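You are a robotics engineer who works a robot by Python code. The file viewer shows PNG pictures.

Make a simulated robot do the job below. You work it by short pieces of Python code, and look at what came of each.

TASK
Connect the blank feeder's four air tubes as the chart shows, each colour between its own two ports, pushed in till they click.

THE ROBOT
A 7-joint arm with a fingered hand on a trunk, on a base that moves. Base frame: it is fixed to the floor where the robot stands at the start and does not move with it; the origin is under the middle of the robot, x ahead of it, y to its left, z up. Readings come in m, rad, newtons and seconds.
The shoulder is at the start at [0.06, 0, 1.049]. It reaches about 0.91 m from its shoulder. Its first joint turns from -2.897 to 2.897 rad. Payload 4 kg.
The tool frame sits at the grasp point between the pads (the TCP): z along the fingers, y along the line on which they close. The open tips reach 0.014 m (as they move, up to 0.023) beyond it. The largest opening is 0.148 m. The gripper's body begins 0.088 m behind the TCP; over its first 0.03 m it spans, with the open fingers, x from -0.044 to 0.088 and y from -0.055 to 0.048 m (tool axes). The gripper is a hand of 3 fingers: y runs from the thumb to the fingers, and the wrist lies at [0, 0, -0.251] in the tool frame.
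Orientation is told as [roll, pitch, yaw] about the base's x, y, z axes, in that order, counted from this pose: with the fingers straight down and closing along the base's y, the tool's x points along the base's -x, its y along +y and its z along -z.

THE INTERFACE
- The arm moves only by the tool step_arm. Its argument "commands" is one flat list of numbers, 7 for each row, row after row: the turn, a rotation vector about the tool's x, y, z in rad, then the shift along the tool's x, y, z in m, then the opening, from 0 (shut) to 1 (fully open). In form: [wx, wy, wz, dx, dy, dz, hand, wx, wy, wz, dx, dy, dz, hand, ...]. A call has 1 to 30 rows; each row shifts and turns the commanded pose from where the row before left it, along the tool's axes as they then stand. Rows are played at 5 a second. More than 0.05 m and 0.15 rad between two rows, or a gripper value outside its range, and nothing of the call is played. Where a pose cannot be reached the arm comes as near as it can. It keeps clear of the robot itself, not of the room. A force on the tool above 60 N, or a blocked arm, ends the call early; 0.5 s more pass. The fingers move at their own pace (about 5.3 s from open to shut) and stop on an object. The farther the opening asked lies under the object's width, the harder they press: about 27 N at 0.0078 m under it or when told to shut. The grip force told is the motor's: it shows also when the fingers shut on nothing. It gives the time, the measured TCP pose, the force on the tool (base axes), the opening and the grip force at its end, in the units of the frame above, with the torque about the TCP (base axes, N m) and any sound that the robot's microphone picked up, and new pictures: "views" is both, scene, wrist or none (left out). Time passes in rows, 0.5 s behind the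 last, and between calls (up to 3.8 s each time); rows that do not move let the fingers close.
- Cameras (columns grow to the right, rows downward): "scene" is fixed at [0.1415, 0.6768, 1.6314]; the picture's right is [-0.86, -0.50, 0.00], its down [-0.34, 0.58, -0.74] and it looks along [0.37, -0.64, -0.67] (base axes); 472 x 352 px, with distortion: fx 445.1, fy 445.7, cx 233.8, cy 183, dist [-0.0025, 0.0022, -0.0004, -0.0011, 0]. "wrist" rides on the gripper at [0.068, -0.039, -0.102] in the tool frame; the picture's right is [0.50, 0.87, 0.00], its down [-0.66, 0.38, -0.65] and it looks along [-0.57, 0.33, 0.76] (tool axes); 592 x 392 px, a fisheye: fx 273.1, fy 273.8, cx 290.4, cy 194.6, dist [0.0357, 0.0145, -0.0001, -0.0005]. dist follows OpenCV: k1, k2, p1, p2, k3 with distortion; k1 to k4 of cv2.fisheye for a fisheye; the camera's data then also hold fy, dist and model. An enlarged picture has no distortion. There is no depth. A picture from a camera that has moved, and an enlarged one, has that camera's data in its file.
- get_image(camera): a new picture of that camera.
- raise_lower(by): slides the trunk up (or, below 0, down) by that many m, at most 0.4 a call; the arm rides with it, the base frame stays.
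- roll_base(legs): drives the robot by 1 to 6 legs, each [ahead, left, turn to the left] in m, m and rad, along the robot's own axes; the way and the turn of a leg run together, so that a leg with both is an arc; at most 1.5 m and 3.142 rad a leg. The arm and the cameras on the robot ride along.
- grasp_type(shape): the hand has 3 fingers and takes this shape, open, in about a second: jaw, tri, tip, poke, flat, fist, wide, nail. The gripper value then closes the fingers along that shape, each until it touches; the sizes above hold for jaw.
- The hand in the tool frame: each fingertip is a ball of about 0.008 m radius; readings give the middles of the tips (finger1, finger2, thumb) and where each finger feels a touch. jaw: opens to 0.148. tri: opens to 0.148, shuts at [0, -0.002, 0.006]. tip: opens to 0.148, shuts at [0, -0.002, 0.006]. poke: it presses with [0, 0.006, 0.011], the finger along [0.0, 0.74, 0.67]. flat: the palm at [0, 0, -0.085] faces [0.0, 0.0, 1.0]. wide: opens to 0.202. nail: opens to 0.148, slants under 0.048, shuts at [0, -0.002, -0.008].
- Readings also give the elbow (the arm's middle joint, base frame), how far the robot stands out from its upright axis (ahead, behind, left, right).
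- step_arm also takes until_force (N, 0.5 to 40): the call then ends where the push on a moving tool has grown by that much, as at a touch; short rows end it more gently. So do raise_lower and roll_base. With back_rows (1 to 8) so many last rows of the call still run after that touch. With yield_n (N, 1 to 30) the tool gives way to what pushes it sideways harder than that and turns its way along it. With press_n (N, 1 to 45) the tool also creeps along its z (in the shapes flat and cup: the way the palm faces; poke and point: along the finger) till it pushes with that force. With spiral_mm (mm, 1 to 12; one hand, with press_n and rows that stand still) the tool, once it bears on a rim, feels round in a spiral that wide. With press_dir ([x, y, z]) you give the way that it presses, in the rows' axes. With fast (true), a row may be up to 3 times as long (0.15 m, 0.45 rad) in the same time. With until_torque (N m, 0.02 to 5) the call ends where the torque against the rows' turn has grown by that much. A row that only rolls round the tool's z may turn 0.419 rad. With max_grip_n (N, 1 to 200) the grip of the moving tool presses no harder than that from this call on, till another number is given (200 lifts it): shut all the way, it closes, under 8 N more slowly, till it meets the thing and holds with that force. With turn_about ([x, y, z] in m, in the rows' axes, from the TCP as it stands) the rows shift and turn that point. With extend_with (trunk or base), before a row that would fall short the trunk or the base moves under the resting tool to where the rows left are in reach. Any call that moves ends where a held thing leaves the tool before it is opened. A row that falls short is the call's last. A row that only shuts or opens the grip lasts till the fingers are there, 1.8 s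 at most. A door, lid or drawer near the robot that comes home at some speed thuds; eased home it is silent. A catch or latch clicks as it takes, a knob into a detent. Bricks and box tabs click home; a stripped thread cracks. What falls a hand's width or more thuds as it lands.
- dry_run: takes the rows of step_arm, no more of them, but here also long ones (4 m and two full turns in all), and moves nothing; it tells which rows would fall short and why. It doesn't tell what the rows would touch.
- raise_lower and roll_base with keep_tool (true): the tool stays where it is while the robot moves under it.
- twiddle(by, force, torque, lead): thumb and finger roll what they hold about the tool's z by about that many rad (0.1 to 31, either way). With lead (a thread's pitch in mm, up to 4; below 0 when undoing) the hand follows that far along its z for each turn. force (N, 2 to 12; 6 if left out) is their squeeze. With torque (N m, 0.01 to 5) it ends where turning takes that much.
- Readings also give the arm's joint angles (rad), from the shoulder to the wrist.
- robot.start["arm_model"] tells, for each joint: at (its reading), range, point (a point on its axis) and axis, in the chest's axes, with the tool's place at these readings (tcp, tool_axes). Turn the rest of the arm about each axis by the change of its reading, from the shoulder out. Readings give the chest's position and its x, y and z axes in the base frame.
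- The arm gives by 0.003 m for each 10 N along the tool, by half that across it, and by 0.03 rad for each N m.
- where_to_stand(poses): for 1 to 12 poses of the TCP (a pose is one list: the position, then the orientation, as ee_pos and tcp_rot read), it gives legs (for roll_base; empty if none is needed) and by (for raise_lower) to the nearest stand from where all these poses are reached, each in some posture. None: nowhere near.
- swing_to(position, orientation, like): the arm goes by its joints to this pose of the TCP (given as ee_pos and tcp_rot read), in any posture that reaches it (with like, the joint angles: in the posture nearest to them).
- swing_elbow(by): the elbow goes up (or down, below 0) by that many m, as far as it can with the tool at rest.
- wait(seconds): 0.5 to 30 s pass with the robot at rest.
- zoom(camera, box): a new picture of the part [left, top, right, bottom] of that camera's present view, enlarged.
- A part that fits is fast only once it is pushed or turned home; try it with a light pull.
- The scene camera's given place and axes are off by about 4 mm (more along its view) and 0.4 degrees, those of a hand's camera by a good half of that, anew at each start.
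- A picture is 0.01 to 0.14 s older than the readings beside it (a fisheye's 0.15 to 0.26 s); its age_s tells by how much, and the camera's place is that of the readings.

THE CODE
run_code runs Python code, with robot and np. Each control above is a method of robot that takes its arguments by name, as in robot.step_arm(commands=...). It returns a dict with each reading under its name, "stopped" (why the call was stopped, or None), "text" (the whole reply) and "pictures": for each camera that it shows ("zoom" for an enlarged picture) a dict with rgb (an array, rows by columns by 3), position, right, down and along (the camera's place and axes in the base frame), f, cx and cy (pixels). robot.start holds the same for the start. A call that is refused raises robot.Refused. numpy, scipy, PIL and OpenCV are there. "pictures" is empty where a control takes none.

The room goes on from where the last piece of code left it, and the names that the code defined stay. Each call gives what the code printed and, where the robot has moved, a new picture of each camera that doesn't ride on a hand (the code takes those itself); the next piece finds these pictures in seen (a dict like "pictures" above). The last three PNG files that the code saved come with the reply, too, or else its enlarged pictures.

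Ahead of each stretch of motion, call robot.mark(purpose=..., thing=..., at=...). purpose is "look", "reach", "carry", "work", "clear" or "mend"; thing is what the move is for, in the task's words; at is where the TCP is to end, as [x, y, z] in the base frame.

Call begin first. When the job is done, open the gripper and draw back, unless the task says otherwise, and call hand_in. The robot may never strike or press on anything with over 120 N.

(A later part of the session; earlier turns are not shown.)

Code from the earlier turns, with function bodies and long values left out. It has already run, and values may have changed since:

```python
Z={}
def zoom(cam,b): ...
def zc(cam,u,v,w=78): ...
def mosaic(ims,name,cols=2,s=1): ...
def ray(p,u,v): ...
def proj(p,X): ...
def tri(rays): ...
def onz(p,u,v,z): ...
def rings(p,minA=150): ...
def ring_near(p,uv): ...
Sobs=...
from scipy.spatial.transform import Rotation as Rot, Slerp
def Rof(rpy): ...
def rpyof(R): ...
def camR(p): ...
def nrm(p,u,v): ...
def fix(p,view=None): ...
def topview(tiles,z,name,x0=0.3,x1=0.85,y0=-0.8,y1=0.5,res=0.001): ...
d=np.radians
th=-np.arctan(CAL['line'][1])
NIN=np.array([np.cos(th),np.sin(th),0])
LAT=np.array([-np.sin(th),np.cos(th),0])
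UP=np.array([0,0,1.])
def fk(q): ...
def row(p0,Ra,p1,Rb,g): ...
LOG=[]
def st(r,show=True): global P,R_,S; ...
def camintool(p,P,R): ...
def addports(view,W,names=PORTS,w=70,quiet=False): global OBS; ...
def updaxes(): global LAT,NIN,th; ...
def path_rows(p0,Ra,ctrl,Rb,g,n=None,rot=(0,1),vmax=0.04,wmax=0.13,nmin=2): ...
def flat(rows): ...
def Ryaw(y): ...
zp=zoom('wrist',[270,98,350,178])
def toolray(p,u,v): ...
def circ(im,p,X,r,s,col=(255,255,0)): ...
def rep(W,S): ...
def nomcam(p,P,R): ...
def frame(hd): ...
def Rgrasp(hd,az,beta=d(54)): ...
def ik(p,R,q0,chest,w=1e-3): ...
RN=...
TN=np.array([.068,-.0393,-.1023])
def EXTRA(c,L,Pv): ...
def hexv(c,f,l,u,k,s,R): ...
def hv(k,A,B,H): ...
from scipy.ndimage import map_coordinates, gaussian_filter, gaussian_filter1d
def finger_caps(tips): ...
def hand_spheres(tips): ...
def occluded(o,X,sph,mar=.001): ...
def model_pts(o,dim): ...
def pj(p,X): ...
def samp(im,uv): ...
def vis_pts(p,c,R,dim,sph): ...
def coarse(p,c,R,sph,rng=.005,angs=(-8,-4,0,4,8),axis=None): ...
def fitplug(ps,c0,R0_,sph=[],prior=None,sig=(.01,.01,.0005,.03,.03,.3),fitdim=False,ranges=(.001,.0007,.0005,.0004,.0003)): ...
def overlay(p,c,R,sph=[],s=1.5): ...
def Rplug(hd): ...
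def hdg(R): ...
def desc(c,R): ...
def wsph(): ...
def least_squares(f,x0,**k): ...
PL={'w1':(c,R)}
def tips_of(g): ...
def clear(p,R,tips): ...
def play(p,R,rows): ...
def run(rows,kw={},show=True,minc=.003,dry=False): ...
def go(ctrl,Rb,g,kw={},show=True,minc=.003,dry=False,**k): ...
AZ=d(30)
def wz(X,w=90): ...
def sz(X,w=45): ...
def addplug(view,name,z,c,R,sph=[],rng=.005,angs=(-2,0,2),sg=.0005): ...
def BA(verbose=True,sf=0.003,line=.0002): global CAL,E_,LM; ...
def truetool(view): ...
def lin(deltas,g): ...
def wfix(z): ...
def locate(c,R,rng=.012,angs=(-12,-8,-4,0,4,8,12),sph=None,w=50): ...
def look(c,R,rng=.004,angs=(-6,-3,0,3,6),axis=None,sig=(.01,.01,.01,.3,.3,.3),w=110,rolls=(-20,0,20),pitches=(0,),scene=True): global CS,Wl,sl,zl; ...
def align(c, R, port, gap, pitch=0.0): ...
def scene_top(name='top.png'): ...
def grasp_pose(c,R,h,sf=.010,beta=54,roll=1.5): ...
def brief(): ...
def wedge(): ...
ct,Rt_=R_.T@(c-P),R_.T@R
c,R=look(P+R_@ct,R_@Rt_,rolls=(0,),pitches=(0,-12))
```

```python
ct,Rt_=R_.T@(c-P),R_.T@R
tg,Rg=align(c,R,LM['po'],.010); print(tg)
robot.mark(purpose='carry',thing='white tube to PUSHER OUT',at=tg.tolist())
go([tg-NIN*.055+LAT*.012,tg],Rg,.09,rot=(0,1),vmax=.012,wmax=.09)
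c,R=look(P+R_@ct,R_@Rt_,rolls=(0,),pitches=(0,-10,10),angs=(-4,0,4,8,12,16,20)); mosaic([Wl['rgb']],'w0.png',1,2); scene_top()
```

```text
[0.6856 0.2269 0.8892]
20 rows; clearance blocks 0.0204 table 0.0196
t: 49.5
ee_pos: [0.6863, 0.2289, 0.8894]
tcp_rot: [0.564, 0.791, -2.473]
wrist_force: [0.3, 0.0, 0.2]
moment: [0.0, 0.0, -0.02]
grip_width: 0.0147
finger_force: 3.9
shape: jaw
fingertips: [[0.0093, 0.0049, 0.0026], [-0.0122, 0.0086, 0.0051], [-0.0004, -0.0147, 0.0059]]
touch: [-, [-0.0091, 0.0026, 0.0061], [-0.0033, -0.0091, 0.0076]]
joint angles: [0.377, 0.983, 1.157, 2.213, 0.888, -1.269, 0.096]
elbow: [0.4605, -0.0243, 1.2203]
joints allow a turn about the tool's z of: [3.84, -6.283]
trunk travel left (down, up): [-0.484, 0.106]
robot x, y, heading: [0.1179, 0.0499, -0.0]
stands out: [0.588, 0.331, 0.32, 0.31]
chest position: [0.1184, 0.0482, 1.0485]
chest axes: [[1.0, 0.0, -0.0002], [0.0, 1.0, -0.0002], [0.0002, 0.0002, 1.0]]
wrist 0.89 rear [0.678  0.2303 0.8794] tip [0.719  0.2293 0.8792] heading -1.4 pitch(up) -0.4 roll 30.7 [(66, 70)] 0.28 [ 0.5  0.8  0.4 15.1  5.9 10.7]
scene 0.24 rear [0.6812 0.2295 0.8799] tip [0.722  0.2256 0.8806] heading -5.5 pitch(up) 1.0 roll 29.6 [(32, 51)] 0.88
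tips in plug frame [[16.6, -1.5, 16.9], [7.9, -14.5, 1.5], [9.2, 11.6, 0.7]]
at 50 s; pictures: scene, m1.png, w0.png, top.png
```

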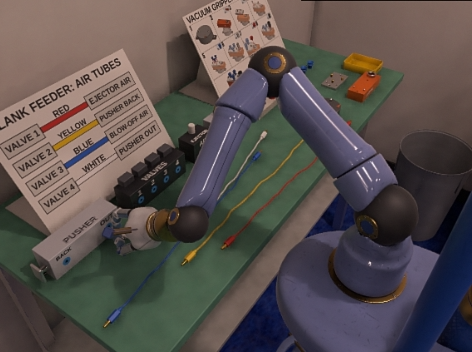

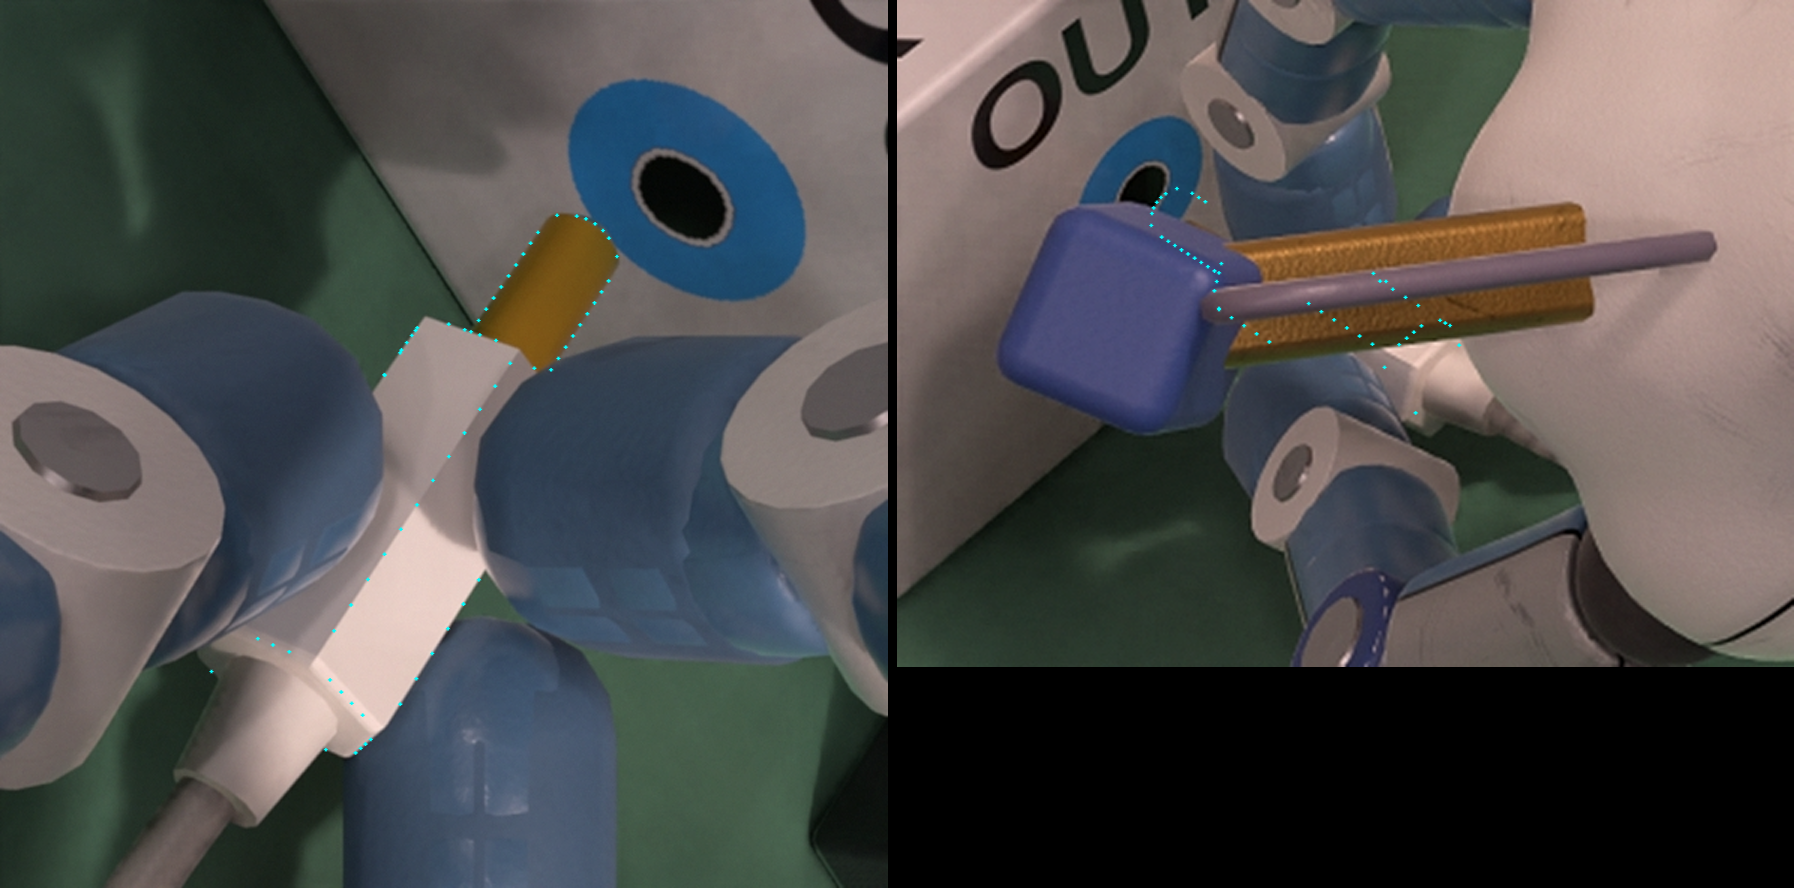

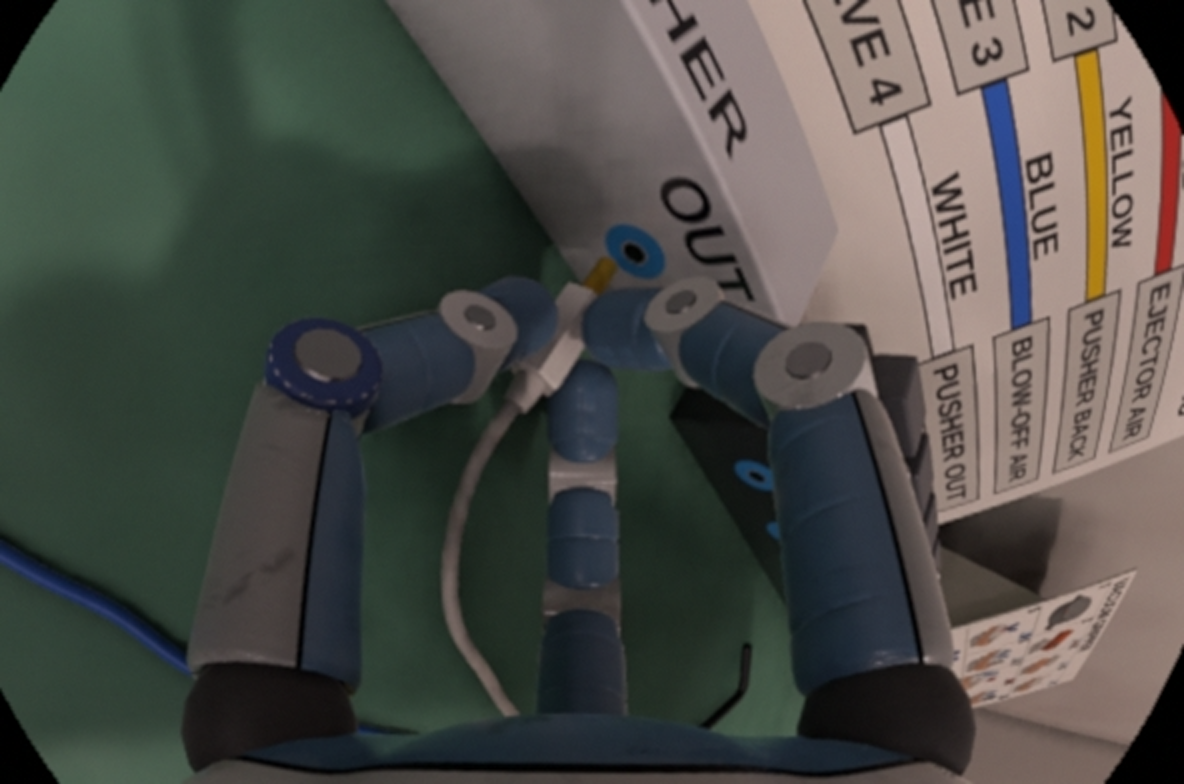

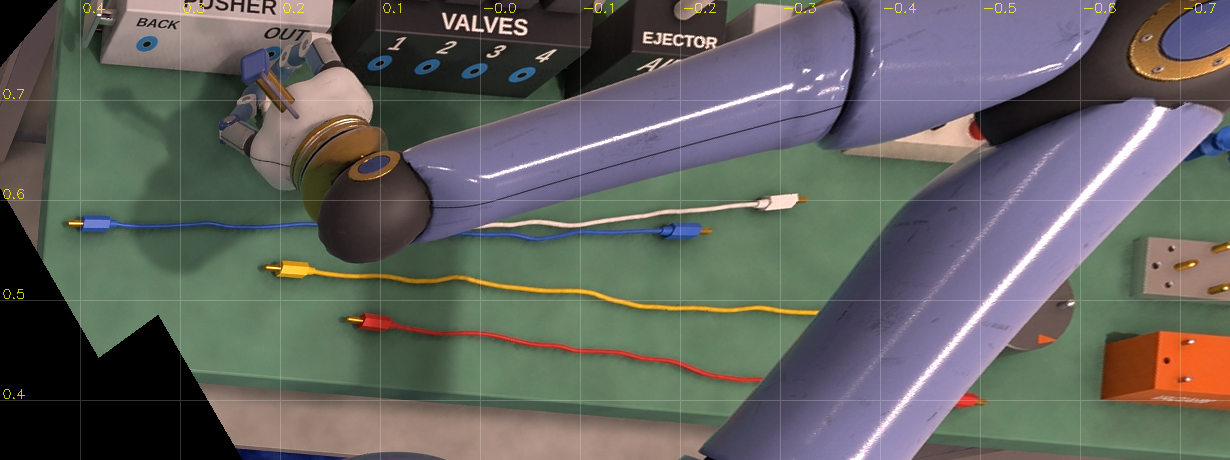

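```python
def fitring(p,X0,rad,fit='pos',sph=[]):
    im=gaussian_filter(p['rgb'].astype(float),(.7,.7,0)); ph=np.linspace(0,2*np.pi,120,endpoint=False); E=np.cos(ph)[:,None]*LAT+np.sin(ph)[:,None]*UP
    X=np.array(X0,float); B=im[...,2]-im[...,0]
    m=((B>30)&(im[...,1]-im[...,0]>18)&(im[...,0]<.45*im[...,2])).astype(np.uint8); ppm=p['f']/((X-p['position'])@p['along'])
    g=np.arange(-.006,.006,.0003)*ppm; sh=np.stack(np.meshgrid(g,g),-1).reshape(-1,2); h,w=m.shape
    def val(r):
        U=np.round(pj(p,X+E*r)[None]+sh[:,None]).astype(int); return m[np.clip(U[...,1],0,h-1),np.clip(U[...,0],0,w-1)].mean(1)
    sc=val(rad*.9)+val(rad*.6)-val(rad*1.1)-val(rad*.38); o,dd=ray(p,*(pj(p,X)+sh[sc.argmax()])); X=o+dd*np.linalg.norm(X-o); D0=np.linalg.norm(X-o)
    for rg in (.0012,.0008,.0006):
        uv=pj(p,X+E*rad); tg=np.roll(uv,-1,0)-np.roll(uv,1,0); tg/=np.linalg.norm(tg,axis=1)[:,None]; n=np.stack([-tg[:,1],tg[:,0]],1); n*=np.sign(((uv-uv.mean(0))*n).sum(1))[:,None]
        r=max(3,rg*ppm); ts=np.arange(-r,r+.01,.25); U=uv[:,None]+n[:,None]*ts[None,:,None]; V=map_coordinates(B,[U[...,1],U[...,0]],order=1,mode='nearest')
        a=V[:,:3].mean(1); b=V[:,-3:].mean(1); ok=(a-b>25)&(b<15)&(b>-30)&~occluded(p['position'],X+E*rad,sph); t=((V-b[:,None])/np.maximum(a-b,1)[:,None]).mean(1)*(ts[-1]-ts[0]+.25)+ts[0]-.125; tgt=uv+n*t[:,None]
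        def res(x):
            e=((pj(p,x[:3]+E[ok]*x[3])-tgt[ok])*n[ok]).sum(1); e=np.sign(e)*np.sqrt(np.log1p((e/.5)**2))*.5
            return np.r_[e,(x[3]-rad)/1e-6 if fit=='pos' else (np.linalg.norm(x[:3]-o)-D0)/1e-5]
        s=least_squares(res,[*X,rad],x_scale=.001); X=s.x[:3]; rad=s.x[3]
    return X,rad,ok.sum(),np.sqrt(np.mean(s.fun**2))
for n,(k,uv) in Sobs.items(): print(n,fitring(fix(Z[k]),LM[n],.0096,'rad')[1:])
for n in ['b1','y1','r1','w1']:
    R=PL[n][1]; print(n,fitplug([fix(Z[n])],LM[n+'_rtip']-R[:,0]*.008,R,sig=(.01,.01,.0001,.2,.002,.1),fitdim=True)[2]['dim'])
R=PL['w1'][1]; print(fitplug([fix(zp,'W2')],LM['w1_rtip']-R[:,0]*.008,R,[(np.array(LOG[1]['ee_pos'])+Rof(LOG[1]['tcp_rot'])@c_,r) for c_,r in hand_spheres(LOG[1]['fingertips'])],sig=(.01,.01,.0001,.2,.002,.1),fitdim=True)[2]['dim'])
c,R,i=fitplug([wfix(zl)],c,Rplug(d(-1.4))@Rot.from_rotvec([d(30.7),0,0]).as_matrix(),wsph(),sig=(.01,.01,.01,.3,.3,.3)); print(desc(c,R))
X,rad,n,rms=fitring(wfix(zl),LM['po'],.0096,'pos',wsph()); print(X,LM['po'],n,rms)
```

```text
pb (np.float64(0.009539617242238061), np.int64(120), np.float64(0.042841027375756784))
po (np.float64(0.009492195489815215), np.int64(120), np.float64(0.04113642415267484))
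v1 (np.float64(0.009559842912045355), np.int64(120), np.float64(0.0437350336287333))
v2 (np.float64(0.009564406316714869), np.int64(120), np.float64(0.04903353179806676))
v3 (np.float64(0.009575976220595523), np.int64(120), np.float64(0.0574102829174509))
v4 (np.float64(0.009578204633538184), np.int64(120), np.float64(0.05957745671883103))
ej (np.float64(0.009594431770748528), np.int64(120), np.float64(0.04842448651286871))
bo (np.float64(0.009506653858281429), np.int64(120), np.float64(0.02807551459855047))
b1 [ 6.0875  3.5197  7.0876 26.0445 14.847   2.8815  8.5   ]
y1 [ 6.0988  3.5054  7.0475 25.9097 14.8313  2.8504  8.5   ]
r1 [ 6.0755  3.5348  7.0662 25.9205 14.7376  2.9357  8.5   ]
w1 [ 6.1158  3.5538  7.0694 26.1152 14.7239  2.8867  8.5   ]
[ 6.1337  3.3946  6.8095 26.5377 14.5561  2.8709  8.5   ]
rear [0.678  0.2303 0.8794] tip [0.719  0.2293 0.8792] heading -1.4 pitch(up) -0.4 roll 30.7
[0.7266 0.2259 0.8818] [0.726  0.2255 0.8812] 112 0.47436101209194703
at 50 s; pictures: none, as the robot has not moved
```

```python
DIM=np.array([.0061,.00352,.00704,.0263,.0147,.0029,.0085]); LT=DIM[3]+DIM[4]; RAD=.00954
def rel(c,R,port):
    X,rad,n,rms=fitring(wfix(zl),LM[port],RAD,'pos',wsph()+[(c+R[:,0]*s,.003 if s>.028 else .007) for s in np.arange(.0,.041,.002)]); e=c+R[:,0]*LT-X
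    print('ring',X,n,'rms %.2f'%rms,'| tip-port: in %.1f left %.1f up %.1f mm, yaw %.1f pitch %.1f'%(e@NIN*1000,e@LAT*1000,e[2]*1000,np.degrees(hdg(R)-th),np.degrees(np.arcsin(R[2,0])))); return X
X=rel(c,R,'po'); ct,Rt_=R_.T@(c-P),R_.T@R
tg,Rg=align(c,R,X,.002)
robot.mark(purpose='carry',thing='white tube to PUSHER OUT',at=tg.tolist())
go([tg],Rg,.09,n=3,show=False); brief(); wedge()
c,R=look(P+R_@ct,R_@Rt_,rolls=(0,)); X=rel(c,R,'po')
```

```text
ring [0.7261 0.2263 0.8824] 106 rms 0.48 | tip-port: in -7.3 left 2.4 up -3.2 mm, yaw 3.3 pitch -0.4
3 rows; clearance blocks 0.0167 table 0.0202
{'t': 50.6, 'ee_pos': [0.6919, 0.2277, 0.8917], 'wrist_force': [0.5, -1.1, 0.4], 'grip_width': 0.0147, 'finger_force': 4.2, 'touch': [None, [-0.0096, 0.0021, 0.0051], [-0.0045, -0.0093, 0.0071]]}
wedge half-angle 9.1
wrist 0.85 rear [0.6837 0.2293 0.8812] tip [0.7246 0.2266 0.8823] heading -3.8 pitch(up) 1.5 roll 30.5 [(70, 70)] 0.34 [ 0.5  0.8  0.4 15.4  5.6 10.7]
scene 0.38 rear [0.6845 0.2281 0.882 ] tip [0.7254 0.2248 0.8827] heading -4.7 pitch(up) 1.0 roll 27.9 [(48, 58)] 0.84
tips in plug frame [[16.6, -1.4, 17.4], [7.8, -14.4, 2.0], [9.4, 11.7, 1.1]]
ring [0.7256 0.2272 0.8819] 102 rms 0.17 | tip-port: in -1.0 left -0.7 up 0.4 mm, yaw 0.9 pitch 1.5
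at 51 s; pictures: scene, m1.png
```

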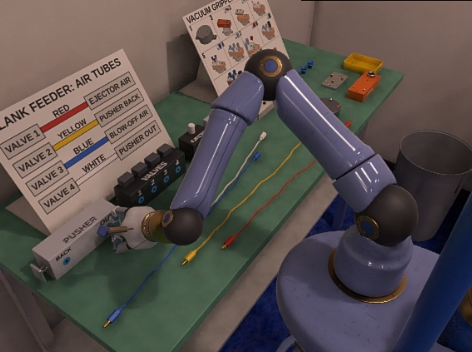

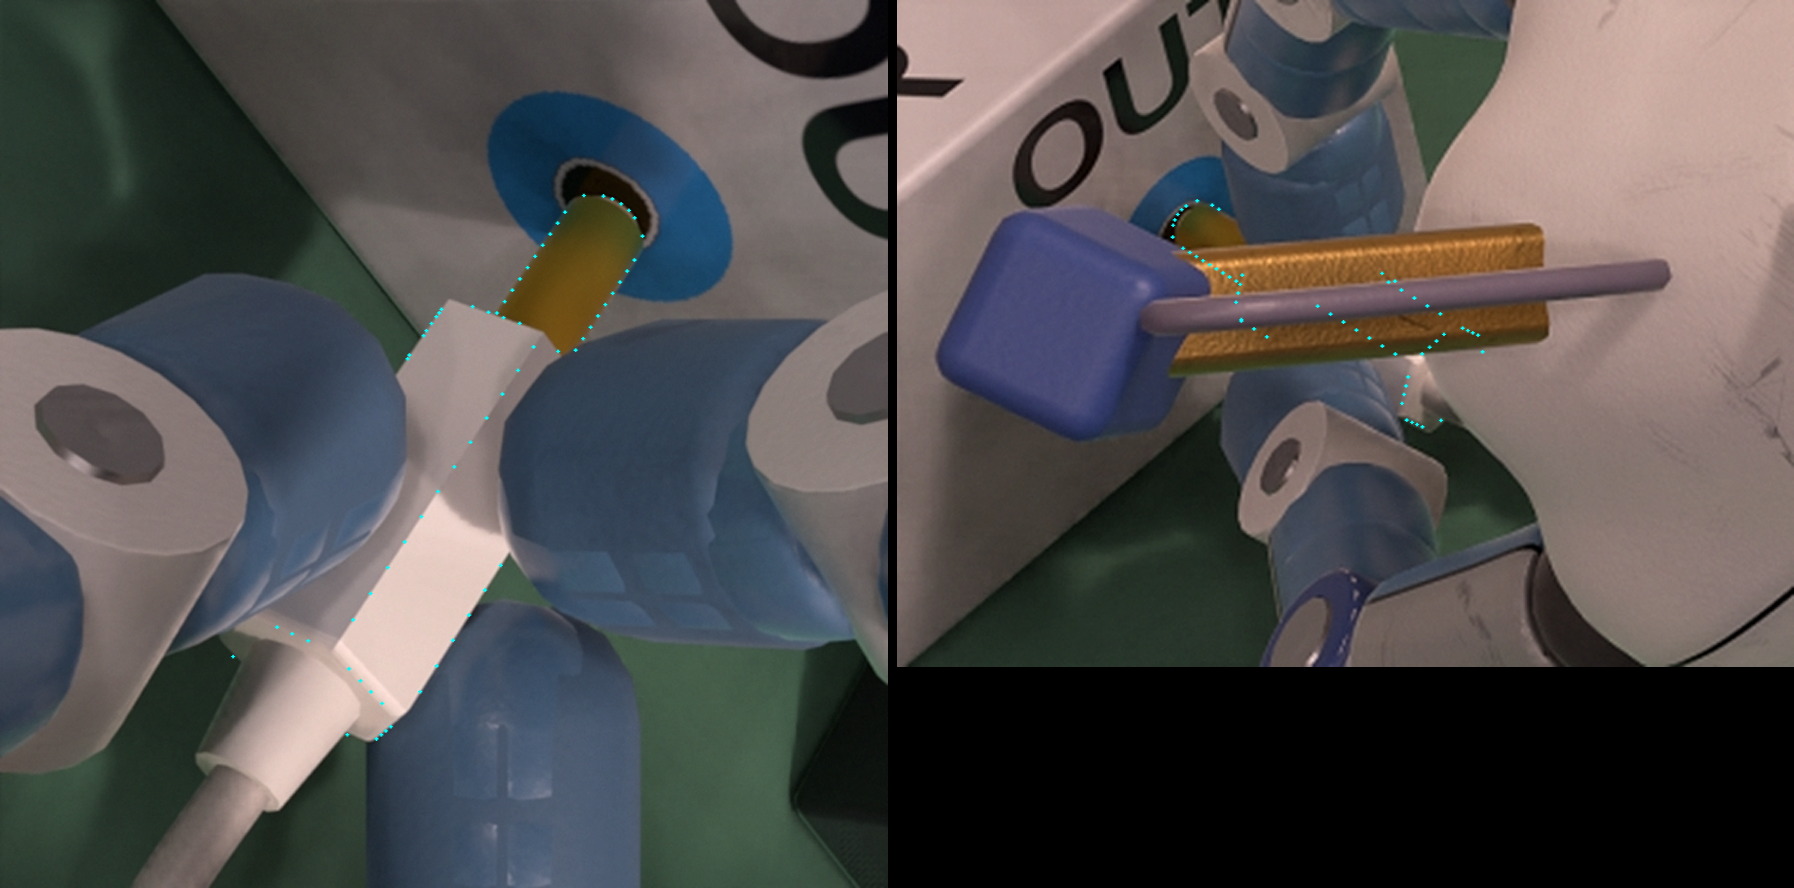

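```python
ct,Rt_=R_.T@(c-P),R_.T@R
robot.mark(purpose='work',thing='white tube into PUSHER OUT',at=(P+NIN*.012).tolist())
P0=P.copy()
run(lin([NIN*.001+LAT*.0003]+[NIN*.001]*2+[NIN*.0015]*6,.09),dict(until_force=2.0),minc=-1); print((P-P0)@NIN)
c,R=look(P+R_@ct,R_@Rt_,rolls=(0,)); X=rel(c,R,'po')
```

```text
9 rows; clearance blocks 0.0042 table 0.0217
t: 52.5
ee_pos: [0.6967, 0.2273, 0.8904]
tcp_rot: [0.578, 0.798, -2.519]
wrist_force: [-0.1, -0.4, 0.0]
moment: [-0.02, 0.02, 0.0]
grip_width: 0.0147
finger_force: 4.0
shape: jaw
fingertips: [[0.0093, 0.0049, 0.0026], [-0.0119, 0.0071, 0.0051], [-0.0004, -0.0147, 0.0059]]
touch: [-, [-0.0109, 0.0007, 0.0063], [-0.0038, -0.0098, 0.0072]]
joint angles: [0.344, 1.002, 1.154, 2.159, 0.916, -1.314, 0.096]
elbow: [0.4631, -0.0194, 1.2171]
joints allow a turn about the tool's z of: [3.665, -3.491]
trunk travel left (down, up): [-0.484, 0.106]
robot x, y, heading: [0.118, 0.0499, -0.0]
stands out: [0.599, 0.331, 0.32, 0.31]
chest position: [0.1183, 0.048, 1.0483]
chest axes: [[1.0, -0.0001, -0.0001], [0.0001, 1.0, -0.0001], [0.0001, 0.0001, 1.0]]
stopped in row 7: the force on the tool changed by as much as was asked; the commanded pose now lies on the row's line, as far along as the tool got
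0.004816636289715131
wrist 0.60 rear [0.6875 0.2294 0.8786] tip [0.7283 0.2264 0.881 ] heading -4.2 pitch(up) 3.4 roll 30.9 [(60, 68)] 0.44 [ 0.6  1.1  0.5 17.6 14.3 31.5]
scene 0.30 rear [0.6915 0.2317 0.8791] tip [0.732  0.2252 0.8801] heading -9.1 pitch(up) 1.5 roll 31.2 [(41, 59)] 0.86
tips in plug frame [[17.6, -1.8, 18.8], [8.8, -13.3, 3.0], [10.4, 11.3, 2.5]]
ring [0.7249 0.2263 0.8803] 66 rms 0.17 | tip-port: in 3.4 left 0.4 up 0.7 mm, yaw 0.5 pitch 3.4
at 52 s; pictures: scene, m1.png
```

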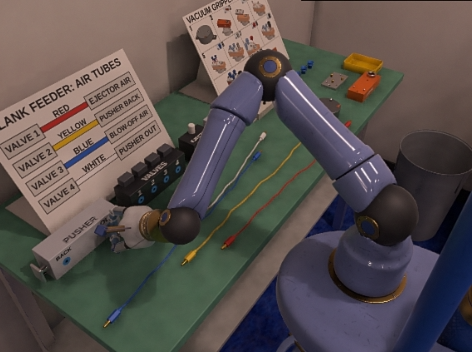

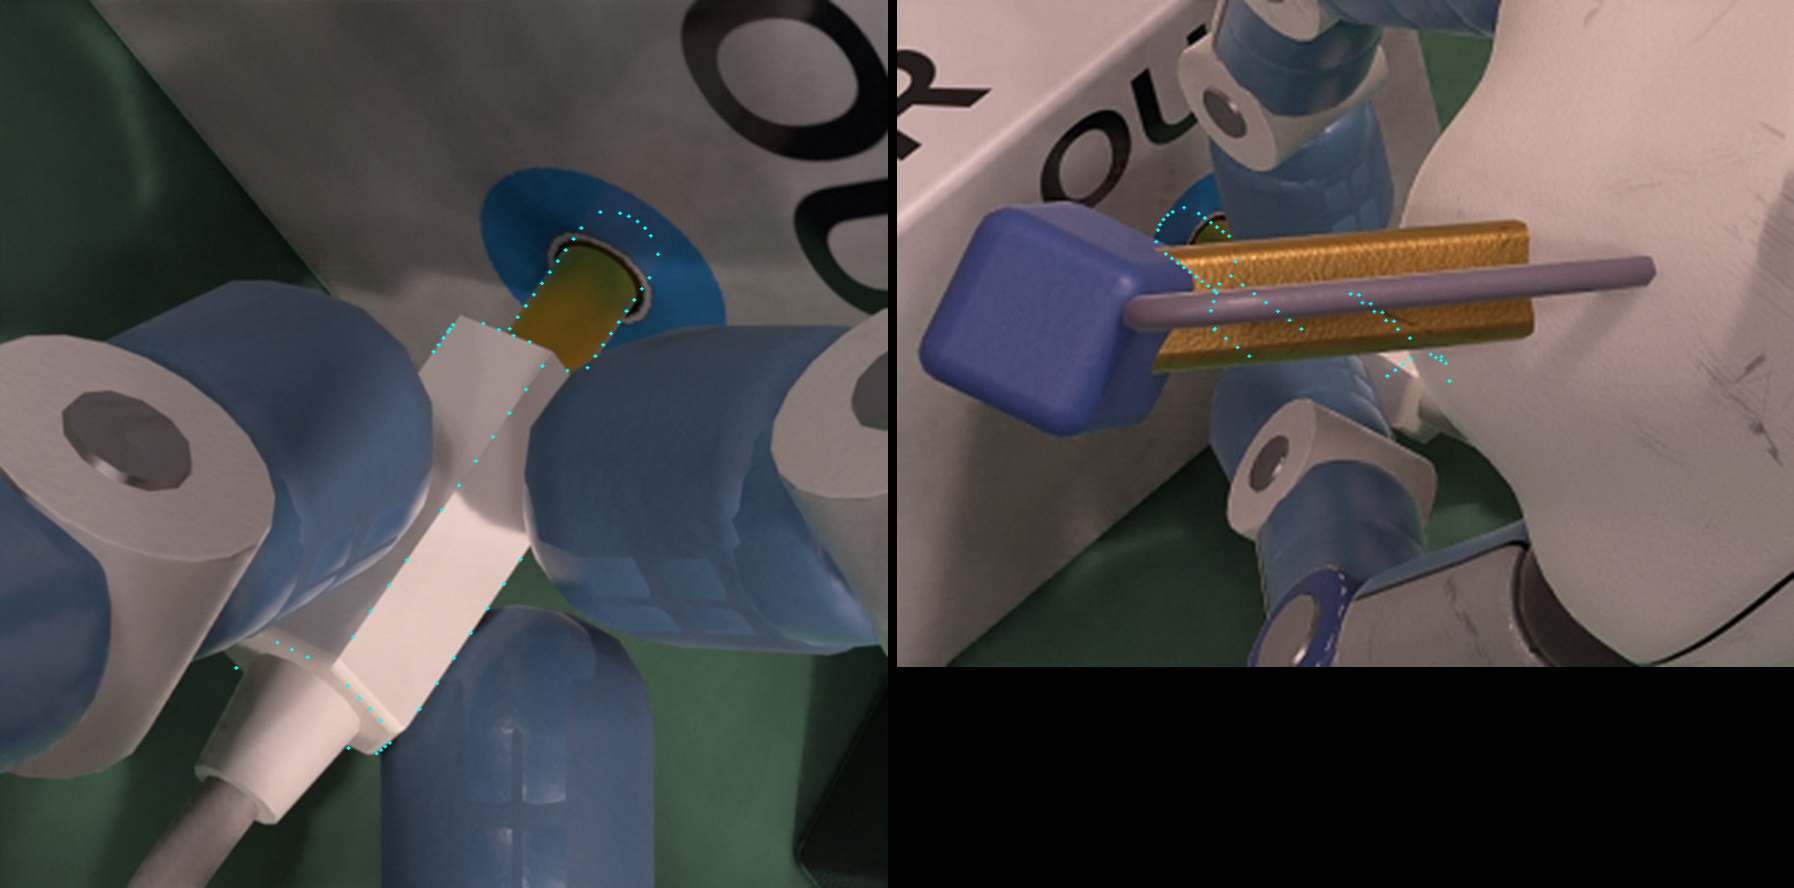

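```python
ct,Rt_=R_.T@(c-P),R_.T@R
run(lin([NIN*.001+UP*.0005]+[NIN*.001]*2+[[0,0,0]]*3,.09),minc=-1,show=False); brief(); wedge(); print((P-P0)@NIN)
c,R=look(P+R_@ct,R_@Rt_,rolls=(0,)); X=rel(c,R,'po')
```

```text
6 rows; clearance blocks 0.0083 table 0.0210
{'t': 53.7, 'ee_pos': [0.6983, 0.2279, 0.8916], 'wrist_force': [-1.7, 0.1, 0.2], 'mean force': [-1.84, 0.21, 0.14], 'grip_width': 0.0146, 'finger_force': 4.1, 'touch': [None, [-0.011, 0.0002, 0.0064], [-0.0032, -0.0102, 0.0064]]}
wedge half-angle 14.4
0.006361866451279011
wrist 0.62 rear [0.6875 0.2302 0.8789] tip [0.7284 0.228  0.8817] heading -3.1 pitch(up) 3.9 roll 31.3 [(57, 65)] 0.47 [ 0.6  1.1  0.5 21.5 14.9 33.6]
scene 0.28 rear [0.6897 0.2275 0.8783] tip [0.7304 0.2256 0.8829] heading -2.7 pitch(up) 6.5 roll 31.2 [(42, 56)] 0.88
tips in plug frame [[19.2, -2.1, 19.7], [10.1, -13.5, 3.9], [12.2, 11.0, 3.3]]
ring [0.7247 0.2281 0.8814] 65 rms 0.17 | tip-port: in 3.7 left 0.2 up 0.4 mm, yaw 1.7 pitch 3.9
at 54 s; pictures: scene, m1.png
```

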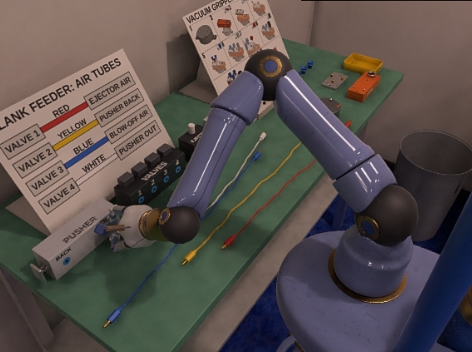

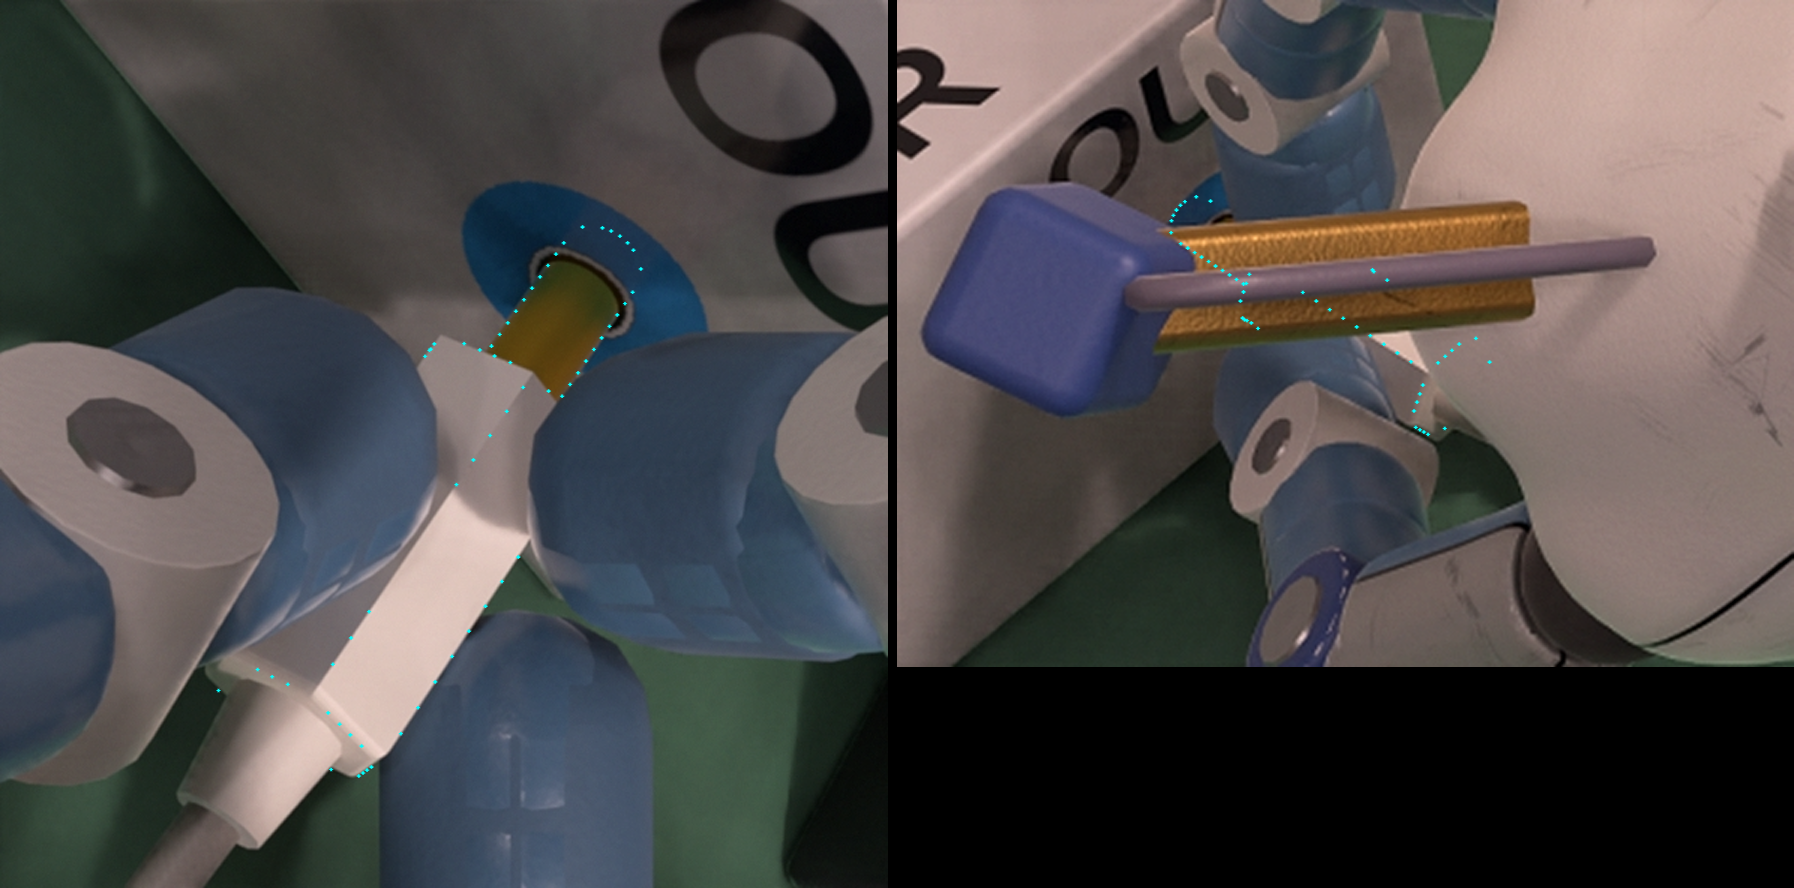

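```python
FACE=[None]
_vis=vis_pts
def vis_pts(p,c,R,dim,sph):
    X,uv,tg,n,Wt,vis=_vis(p,c,R,dim,sph)
    if FACE[0] is not None: vis&=X[:,0]<FACE[0]
    return X,uv,tg,n,Wt,vis
FACE[0]=.036
c,R=look(c,R,rolls=(0,)); X=rel(c,R,'po')
ct,Rt_=R_.T@(c-P),R_.T@R
run(lin([-UP*.001]*2+[[0,0,0]]*3,.09),minc=-1,show=False); brief(); wedge()
c,R=look(c,R,rolls=(0,)); X=rel(c,R,'po')
```

```text
wrist 0.81 rear [0.6874 0.2299 0.8785] tip [0.728  0.2291 0.8835] heading -1.0 pitch(up) 7.0 roll 30.3 [(45, 47)] 0.39 [ 0.9  1.7  0.8 22.8 21.3 48.3]
scene 0.26 rear [0.6907 0.2275 0.878 ] tip [0.731  0.2293 0.8855] heading 2.5 pitch(up) 10.5 roll 33.0 [(34, 50)] 0.87
tips in plug frame [[19.2, -2.5, 20.1], [9.7, -13.6, 4.4], [12.7, 10.9, 3.8]]
ring [0.7248 0.228  0.8812] 65 rms 0.18 | tip-port: in 3.1 left 1.4 up 2.3 mm, yaw 3.7 pitch 7.0
5 rows; clearance blocks 0.0094 table 0.0197
{'t': 55.0, 'ee_pos': [0.6998, 0.2282, 0.8901], 'wrist_force': [-2.9, 0.8, 0.3], 'mean force': [-2.0, 0.12, 0.8], 'grip_width': 0.0147, 'finger_force': 4.2, 'touch': [None, [-0.0112, 0.0015, 0.0062], [-0.0033, -0.0103, 0.0075]]}
wedge half-angle 18.6
wrist 0.83 rear [0.688  0.2313 0.8779] tip [0.7285 0.2296 0.8841] heading -2.5 pitch(up) 8.7 roll 29.9 [(43, 44)] 0.4 [ 0.7  1.6  0.8 20.7 21.4 46. ]
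scene 0.28 rear [0.6957 0.2309 0.8784] tip [0.7361 0.2253 0.8822] heading -7.8 pitch(up) 5.4 roll 24.1 [(30, 42)] 0.91
tips in plug frame [[20.2, -3.2, 19.2], [11.0, -14.5, 3.5], [13.3, 10.1, 2.9]]
ring [0.7258 0.2285 0.8817] 63 rms 0.20 | tip-port: in 2.7 left 1.3 up 2.3 mm, yaw 2.2 pitch 8.7
at 55 s; pictures: scene, m1.png
```

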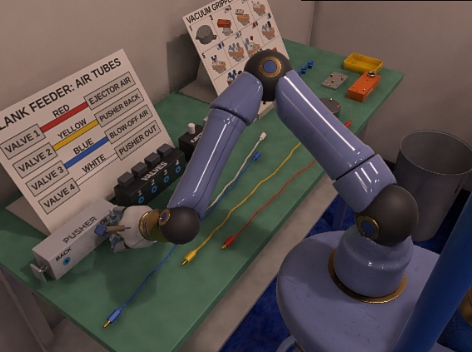

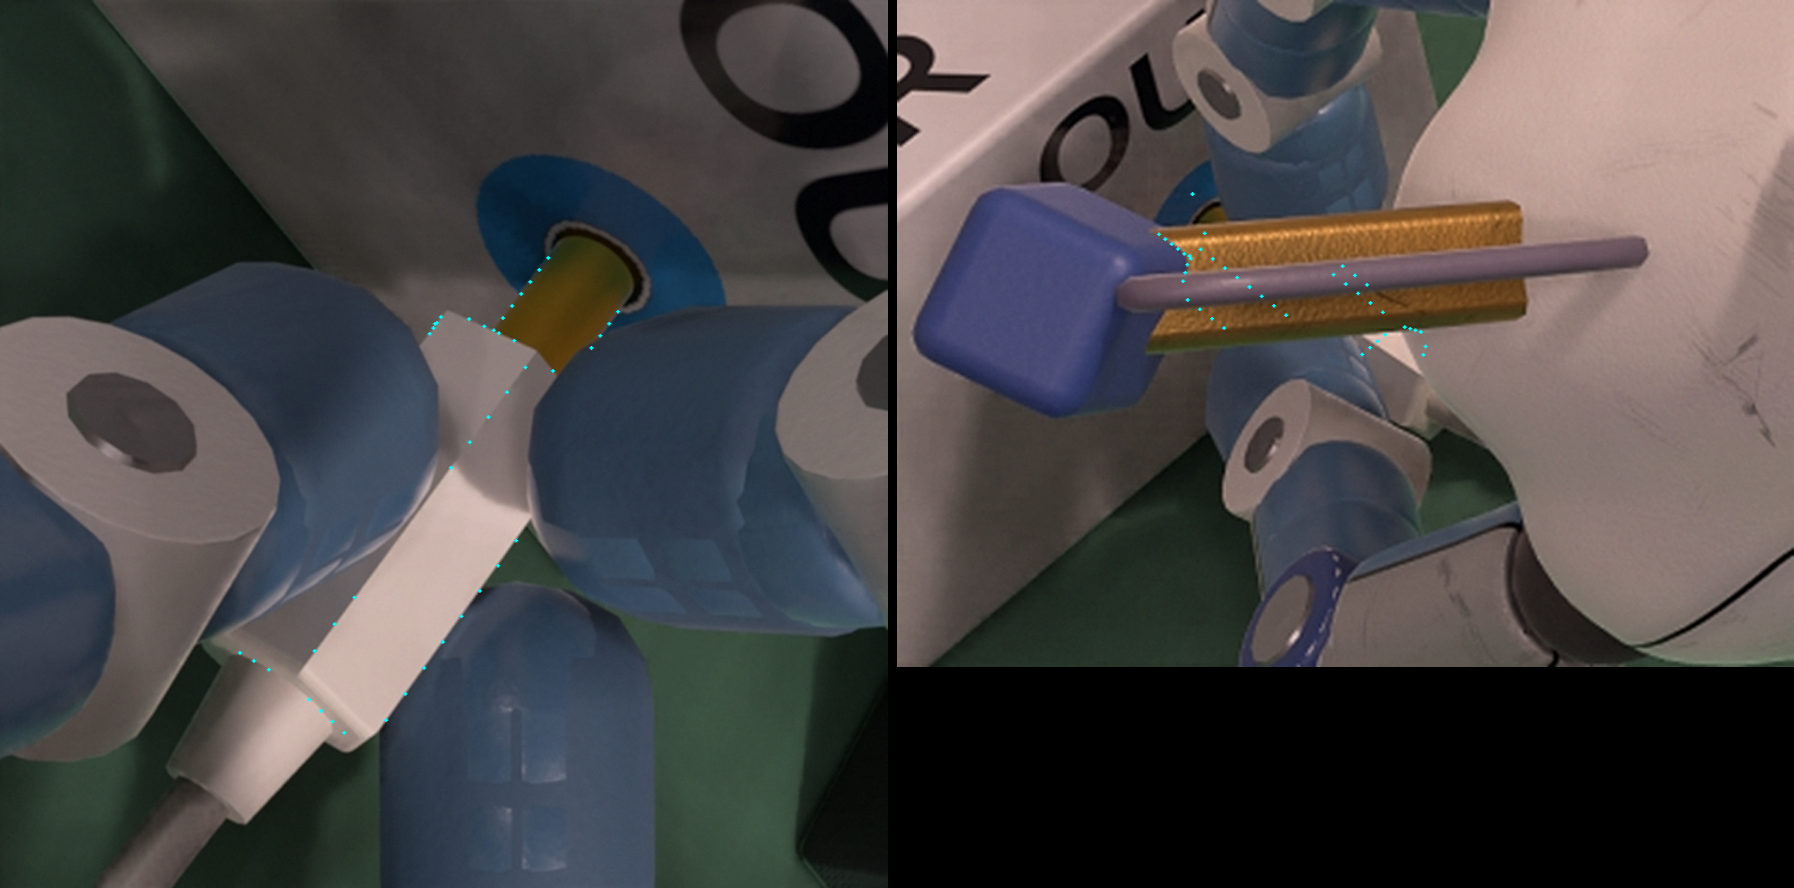

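```python
dl=UP*.0042+LAT*.0014
run(lin([dl/3]*3+[[0,0,0]]*3,.09),minc=-1,show=False); brief(); wedge()
c,R=look(X-NIN*.0375,Rplug(th)@Rot.from_rotvec([d(30),0,0]).as_matrix(),rolls=(0,)); X=rel(c,R,'po')
```

```text
6 rows; clearance blocks 0.0084 table 0.0216
{'t': 56.3, 'ee_pos': [0.7003, 0.2267, 0.8953], 'wrist_force': [-0.5, -0.3, 0.2], 'mean force': [-0.31, -0.16, 0.45], 'grip_width': 0.0113, 'finger_force': 2.3, 'touch': [None, [-0.0097, 0.0008, 0.0127], None]}
wrist 0.76 rear [0.6884 0.2304 0.8795] tip [0.7292 0.2261 0.8809] heading -6.0 pitch(up) 2.0 roll 27.0 [(36, 36)] 0.52 [ 1.5  2.6  1.3 26.3 27.3 53.9]
scene 0.25 rear [0.6942 0.2257 0.8795] tip [0.7351 0.2234 0.8798] heading -3.2 pitch(up) 0.4 roll 27.7 [(17, 21)] 0.72
tips in plug frame [[21.6, -2.5, 22.4], [12.1, -11.2, 9.6], [13.2, 7.1, 8.6]]
ring [0.7261 0.227  0.882 ] 63 rms 0.16 | tip-port: in 3.1 left -0.6 up -1.1 mm, yaw -1.3 pitch 2.0
at 56 s; pictures: scene, m1.png
```

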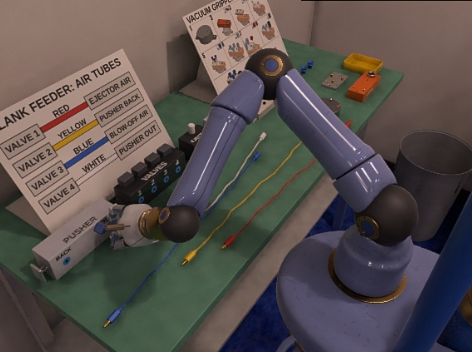

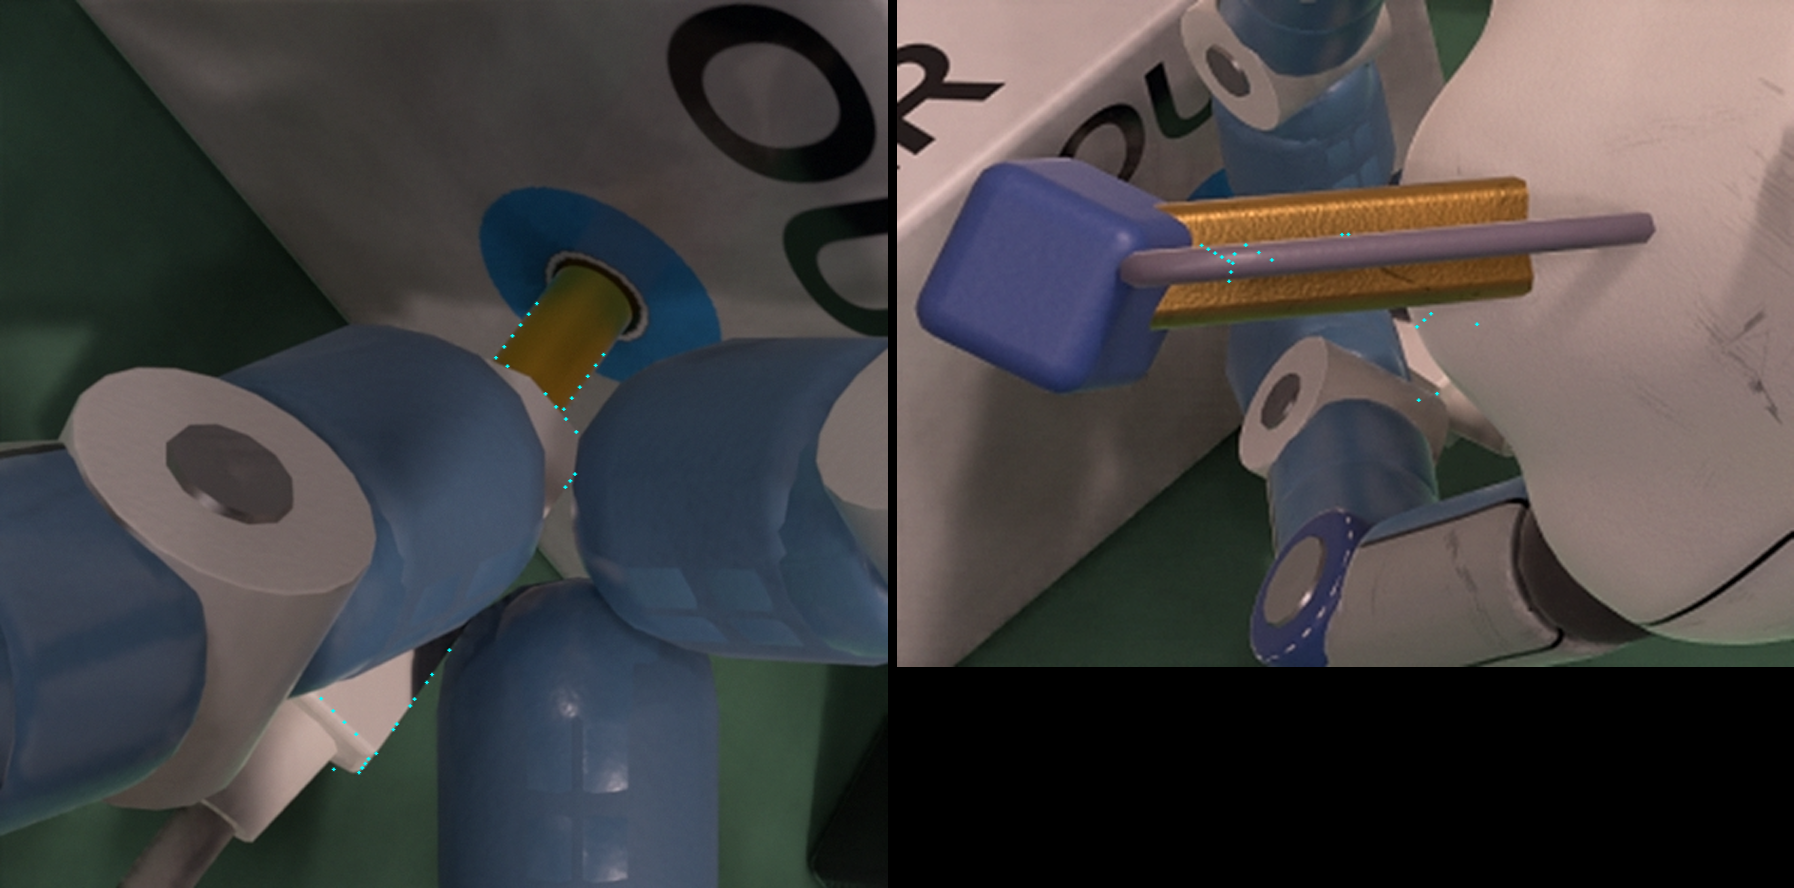

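```python
MOUNT=CAL['M'].copy(); MOUNT[2]+=.003
def wfix(z):
    q=dict(z); tm=TN+RN@MOUNT[:3]; Rm=RN@Rot.from_rotvec(MOUNT[3:]).as_matrix()
    q['position']=P+R_@tm; q['right'],q['down'],q['along']=(R_@Rm).T; return q
X=fitring(wfix(zl),X,RAD,'pos',wsph())[0]; print(X)
def push_pose(X,depth=.0035,s=.008,beta=68):
    Rg=Rgrasp(th,AZ,d(beta)); return X-NIN*(LT-depth-s)-Rg@[0,0,.005],Rg
tg,Rg=push_pose(X); print(tg-P)
robot.mark(purpose='work',thing='white tube into PUSHER OUT',at=tg.tolist())
run(lin([[0,0,0]]*2,.18)+path_rows(P,R_,[tg],Rg,.18,n=5),show=False); brief()
RA=Rplug(th)@Rot.from_rotvec([d(30),0,0]).as_matrix()
c,R=look(X-NIN*.0375,RA,rolls=(0,)); X=rel(c,R,'po'); mosaic([Wl['rgb']],'w0.png',1,2)
```

```text
[0.7271 0.2252 0.8799]
[-0.0072  0.0013 -0.0136]
7 rows; clearance blocks -0.0002 table 0.0061
Traceback (most recent call last):
  File "code48", line 11, in <module>
    run(lin([[0,0,0]]*2,.18)+path_rows(P,R_,[tg],Rg,.18,n=5),show=False); brief()
    ~~~^^^^^^^^^^^^^^^^^^^^^^^^^^^^^^^^^^^^^^^^^^^^^^^^^^^^^^^^^^^^^^^^^
  File "code20", line 19, in run
    if not t.startswith('every row') or cs[:,0].min()<minc: raise RuntimeError(t+str(cs))
                                                            ^^^^^^^^^^^^^^^^^^^^^^^^^^^^^
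RuntimeError: every row is in reach
fingertips at the last pose, as now bent (base frame): [[0.7, 0.23, 0.889], [0.694, 0.221, 0.875], [0.696, 0.24, 0.874]][[-0.0002  0.0217]
 [-0.0002  0.0217]
 [ 0.0009  0.0205]
 [ 0.0037  0.0171]
 [ 0.0075  0.0117]
 [ 0.0103  0.0077]
 [ 0.0115  0.0061]]
at 56 s; pictures: scene
```

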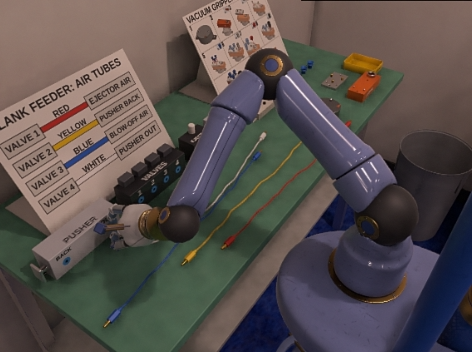

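```python
run(lin([-NIN*.0005,-NIN*.003],.17)+path_rows(P-NIN*.0035,R_,[tg],Rg,.17,n=5),show=False,minc=0); brief()
RA=Rplug(th)@Rot.from_rotvec([d(30),0,0]).as_matrix()
c,R=look(X-NIN*.0375,RA,rolls=(0,)); X=rel(c,R,'po'); mosaic([Wl['rgb']],'w0.png',1,2)
```

```text
7 rows; clearance blocks 0.0007 table 0.0064
{'t': 58.7, 'ee_pos': [0.6917, 0.232, 0.8809], 'wrist_force': [0.1, -0.2, 0.8], 'grip_width': 0.025, 'finger_force': 0.0}
wrist 0.86 rear [0.6882 0.2294 0.8742] tip [0.7289 0.2268 0.8784] heading -3.6 pitch(up) 5.9 roll 27.1 [(75, 77)] 0.46 [ 0.7  0.7  0.3 11.3  8.7 18.4]
scene 0.82 rear [0.69   0.226  0.8745] tip [0.7307 0.2245 0.8798] heading -2.1 pitch(up) 7.4 roll 26.7 [(44, 51)] 0.4
tips in plug frame [[16.4, 3.0, 23.2], [5.0, -14.9, -6.3], [5.3, 20.1, -4.9]]
ring [0.7268 0.2267 0.8779] 53 rms 0.25 | tip-port: in 2.1 left 0.3 up 0.5 mm, yaw 1.1 pitch 5.9
at 59 s; pictures: scene, m1.png, w0.png
```

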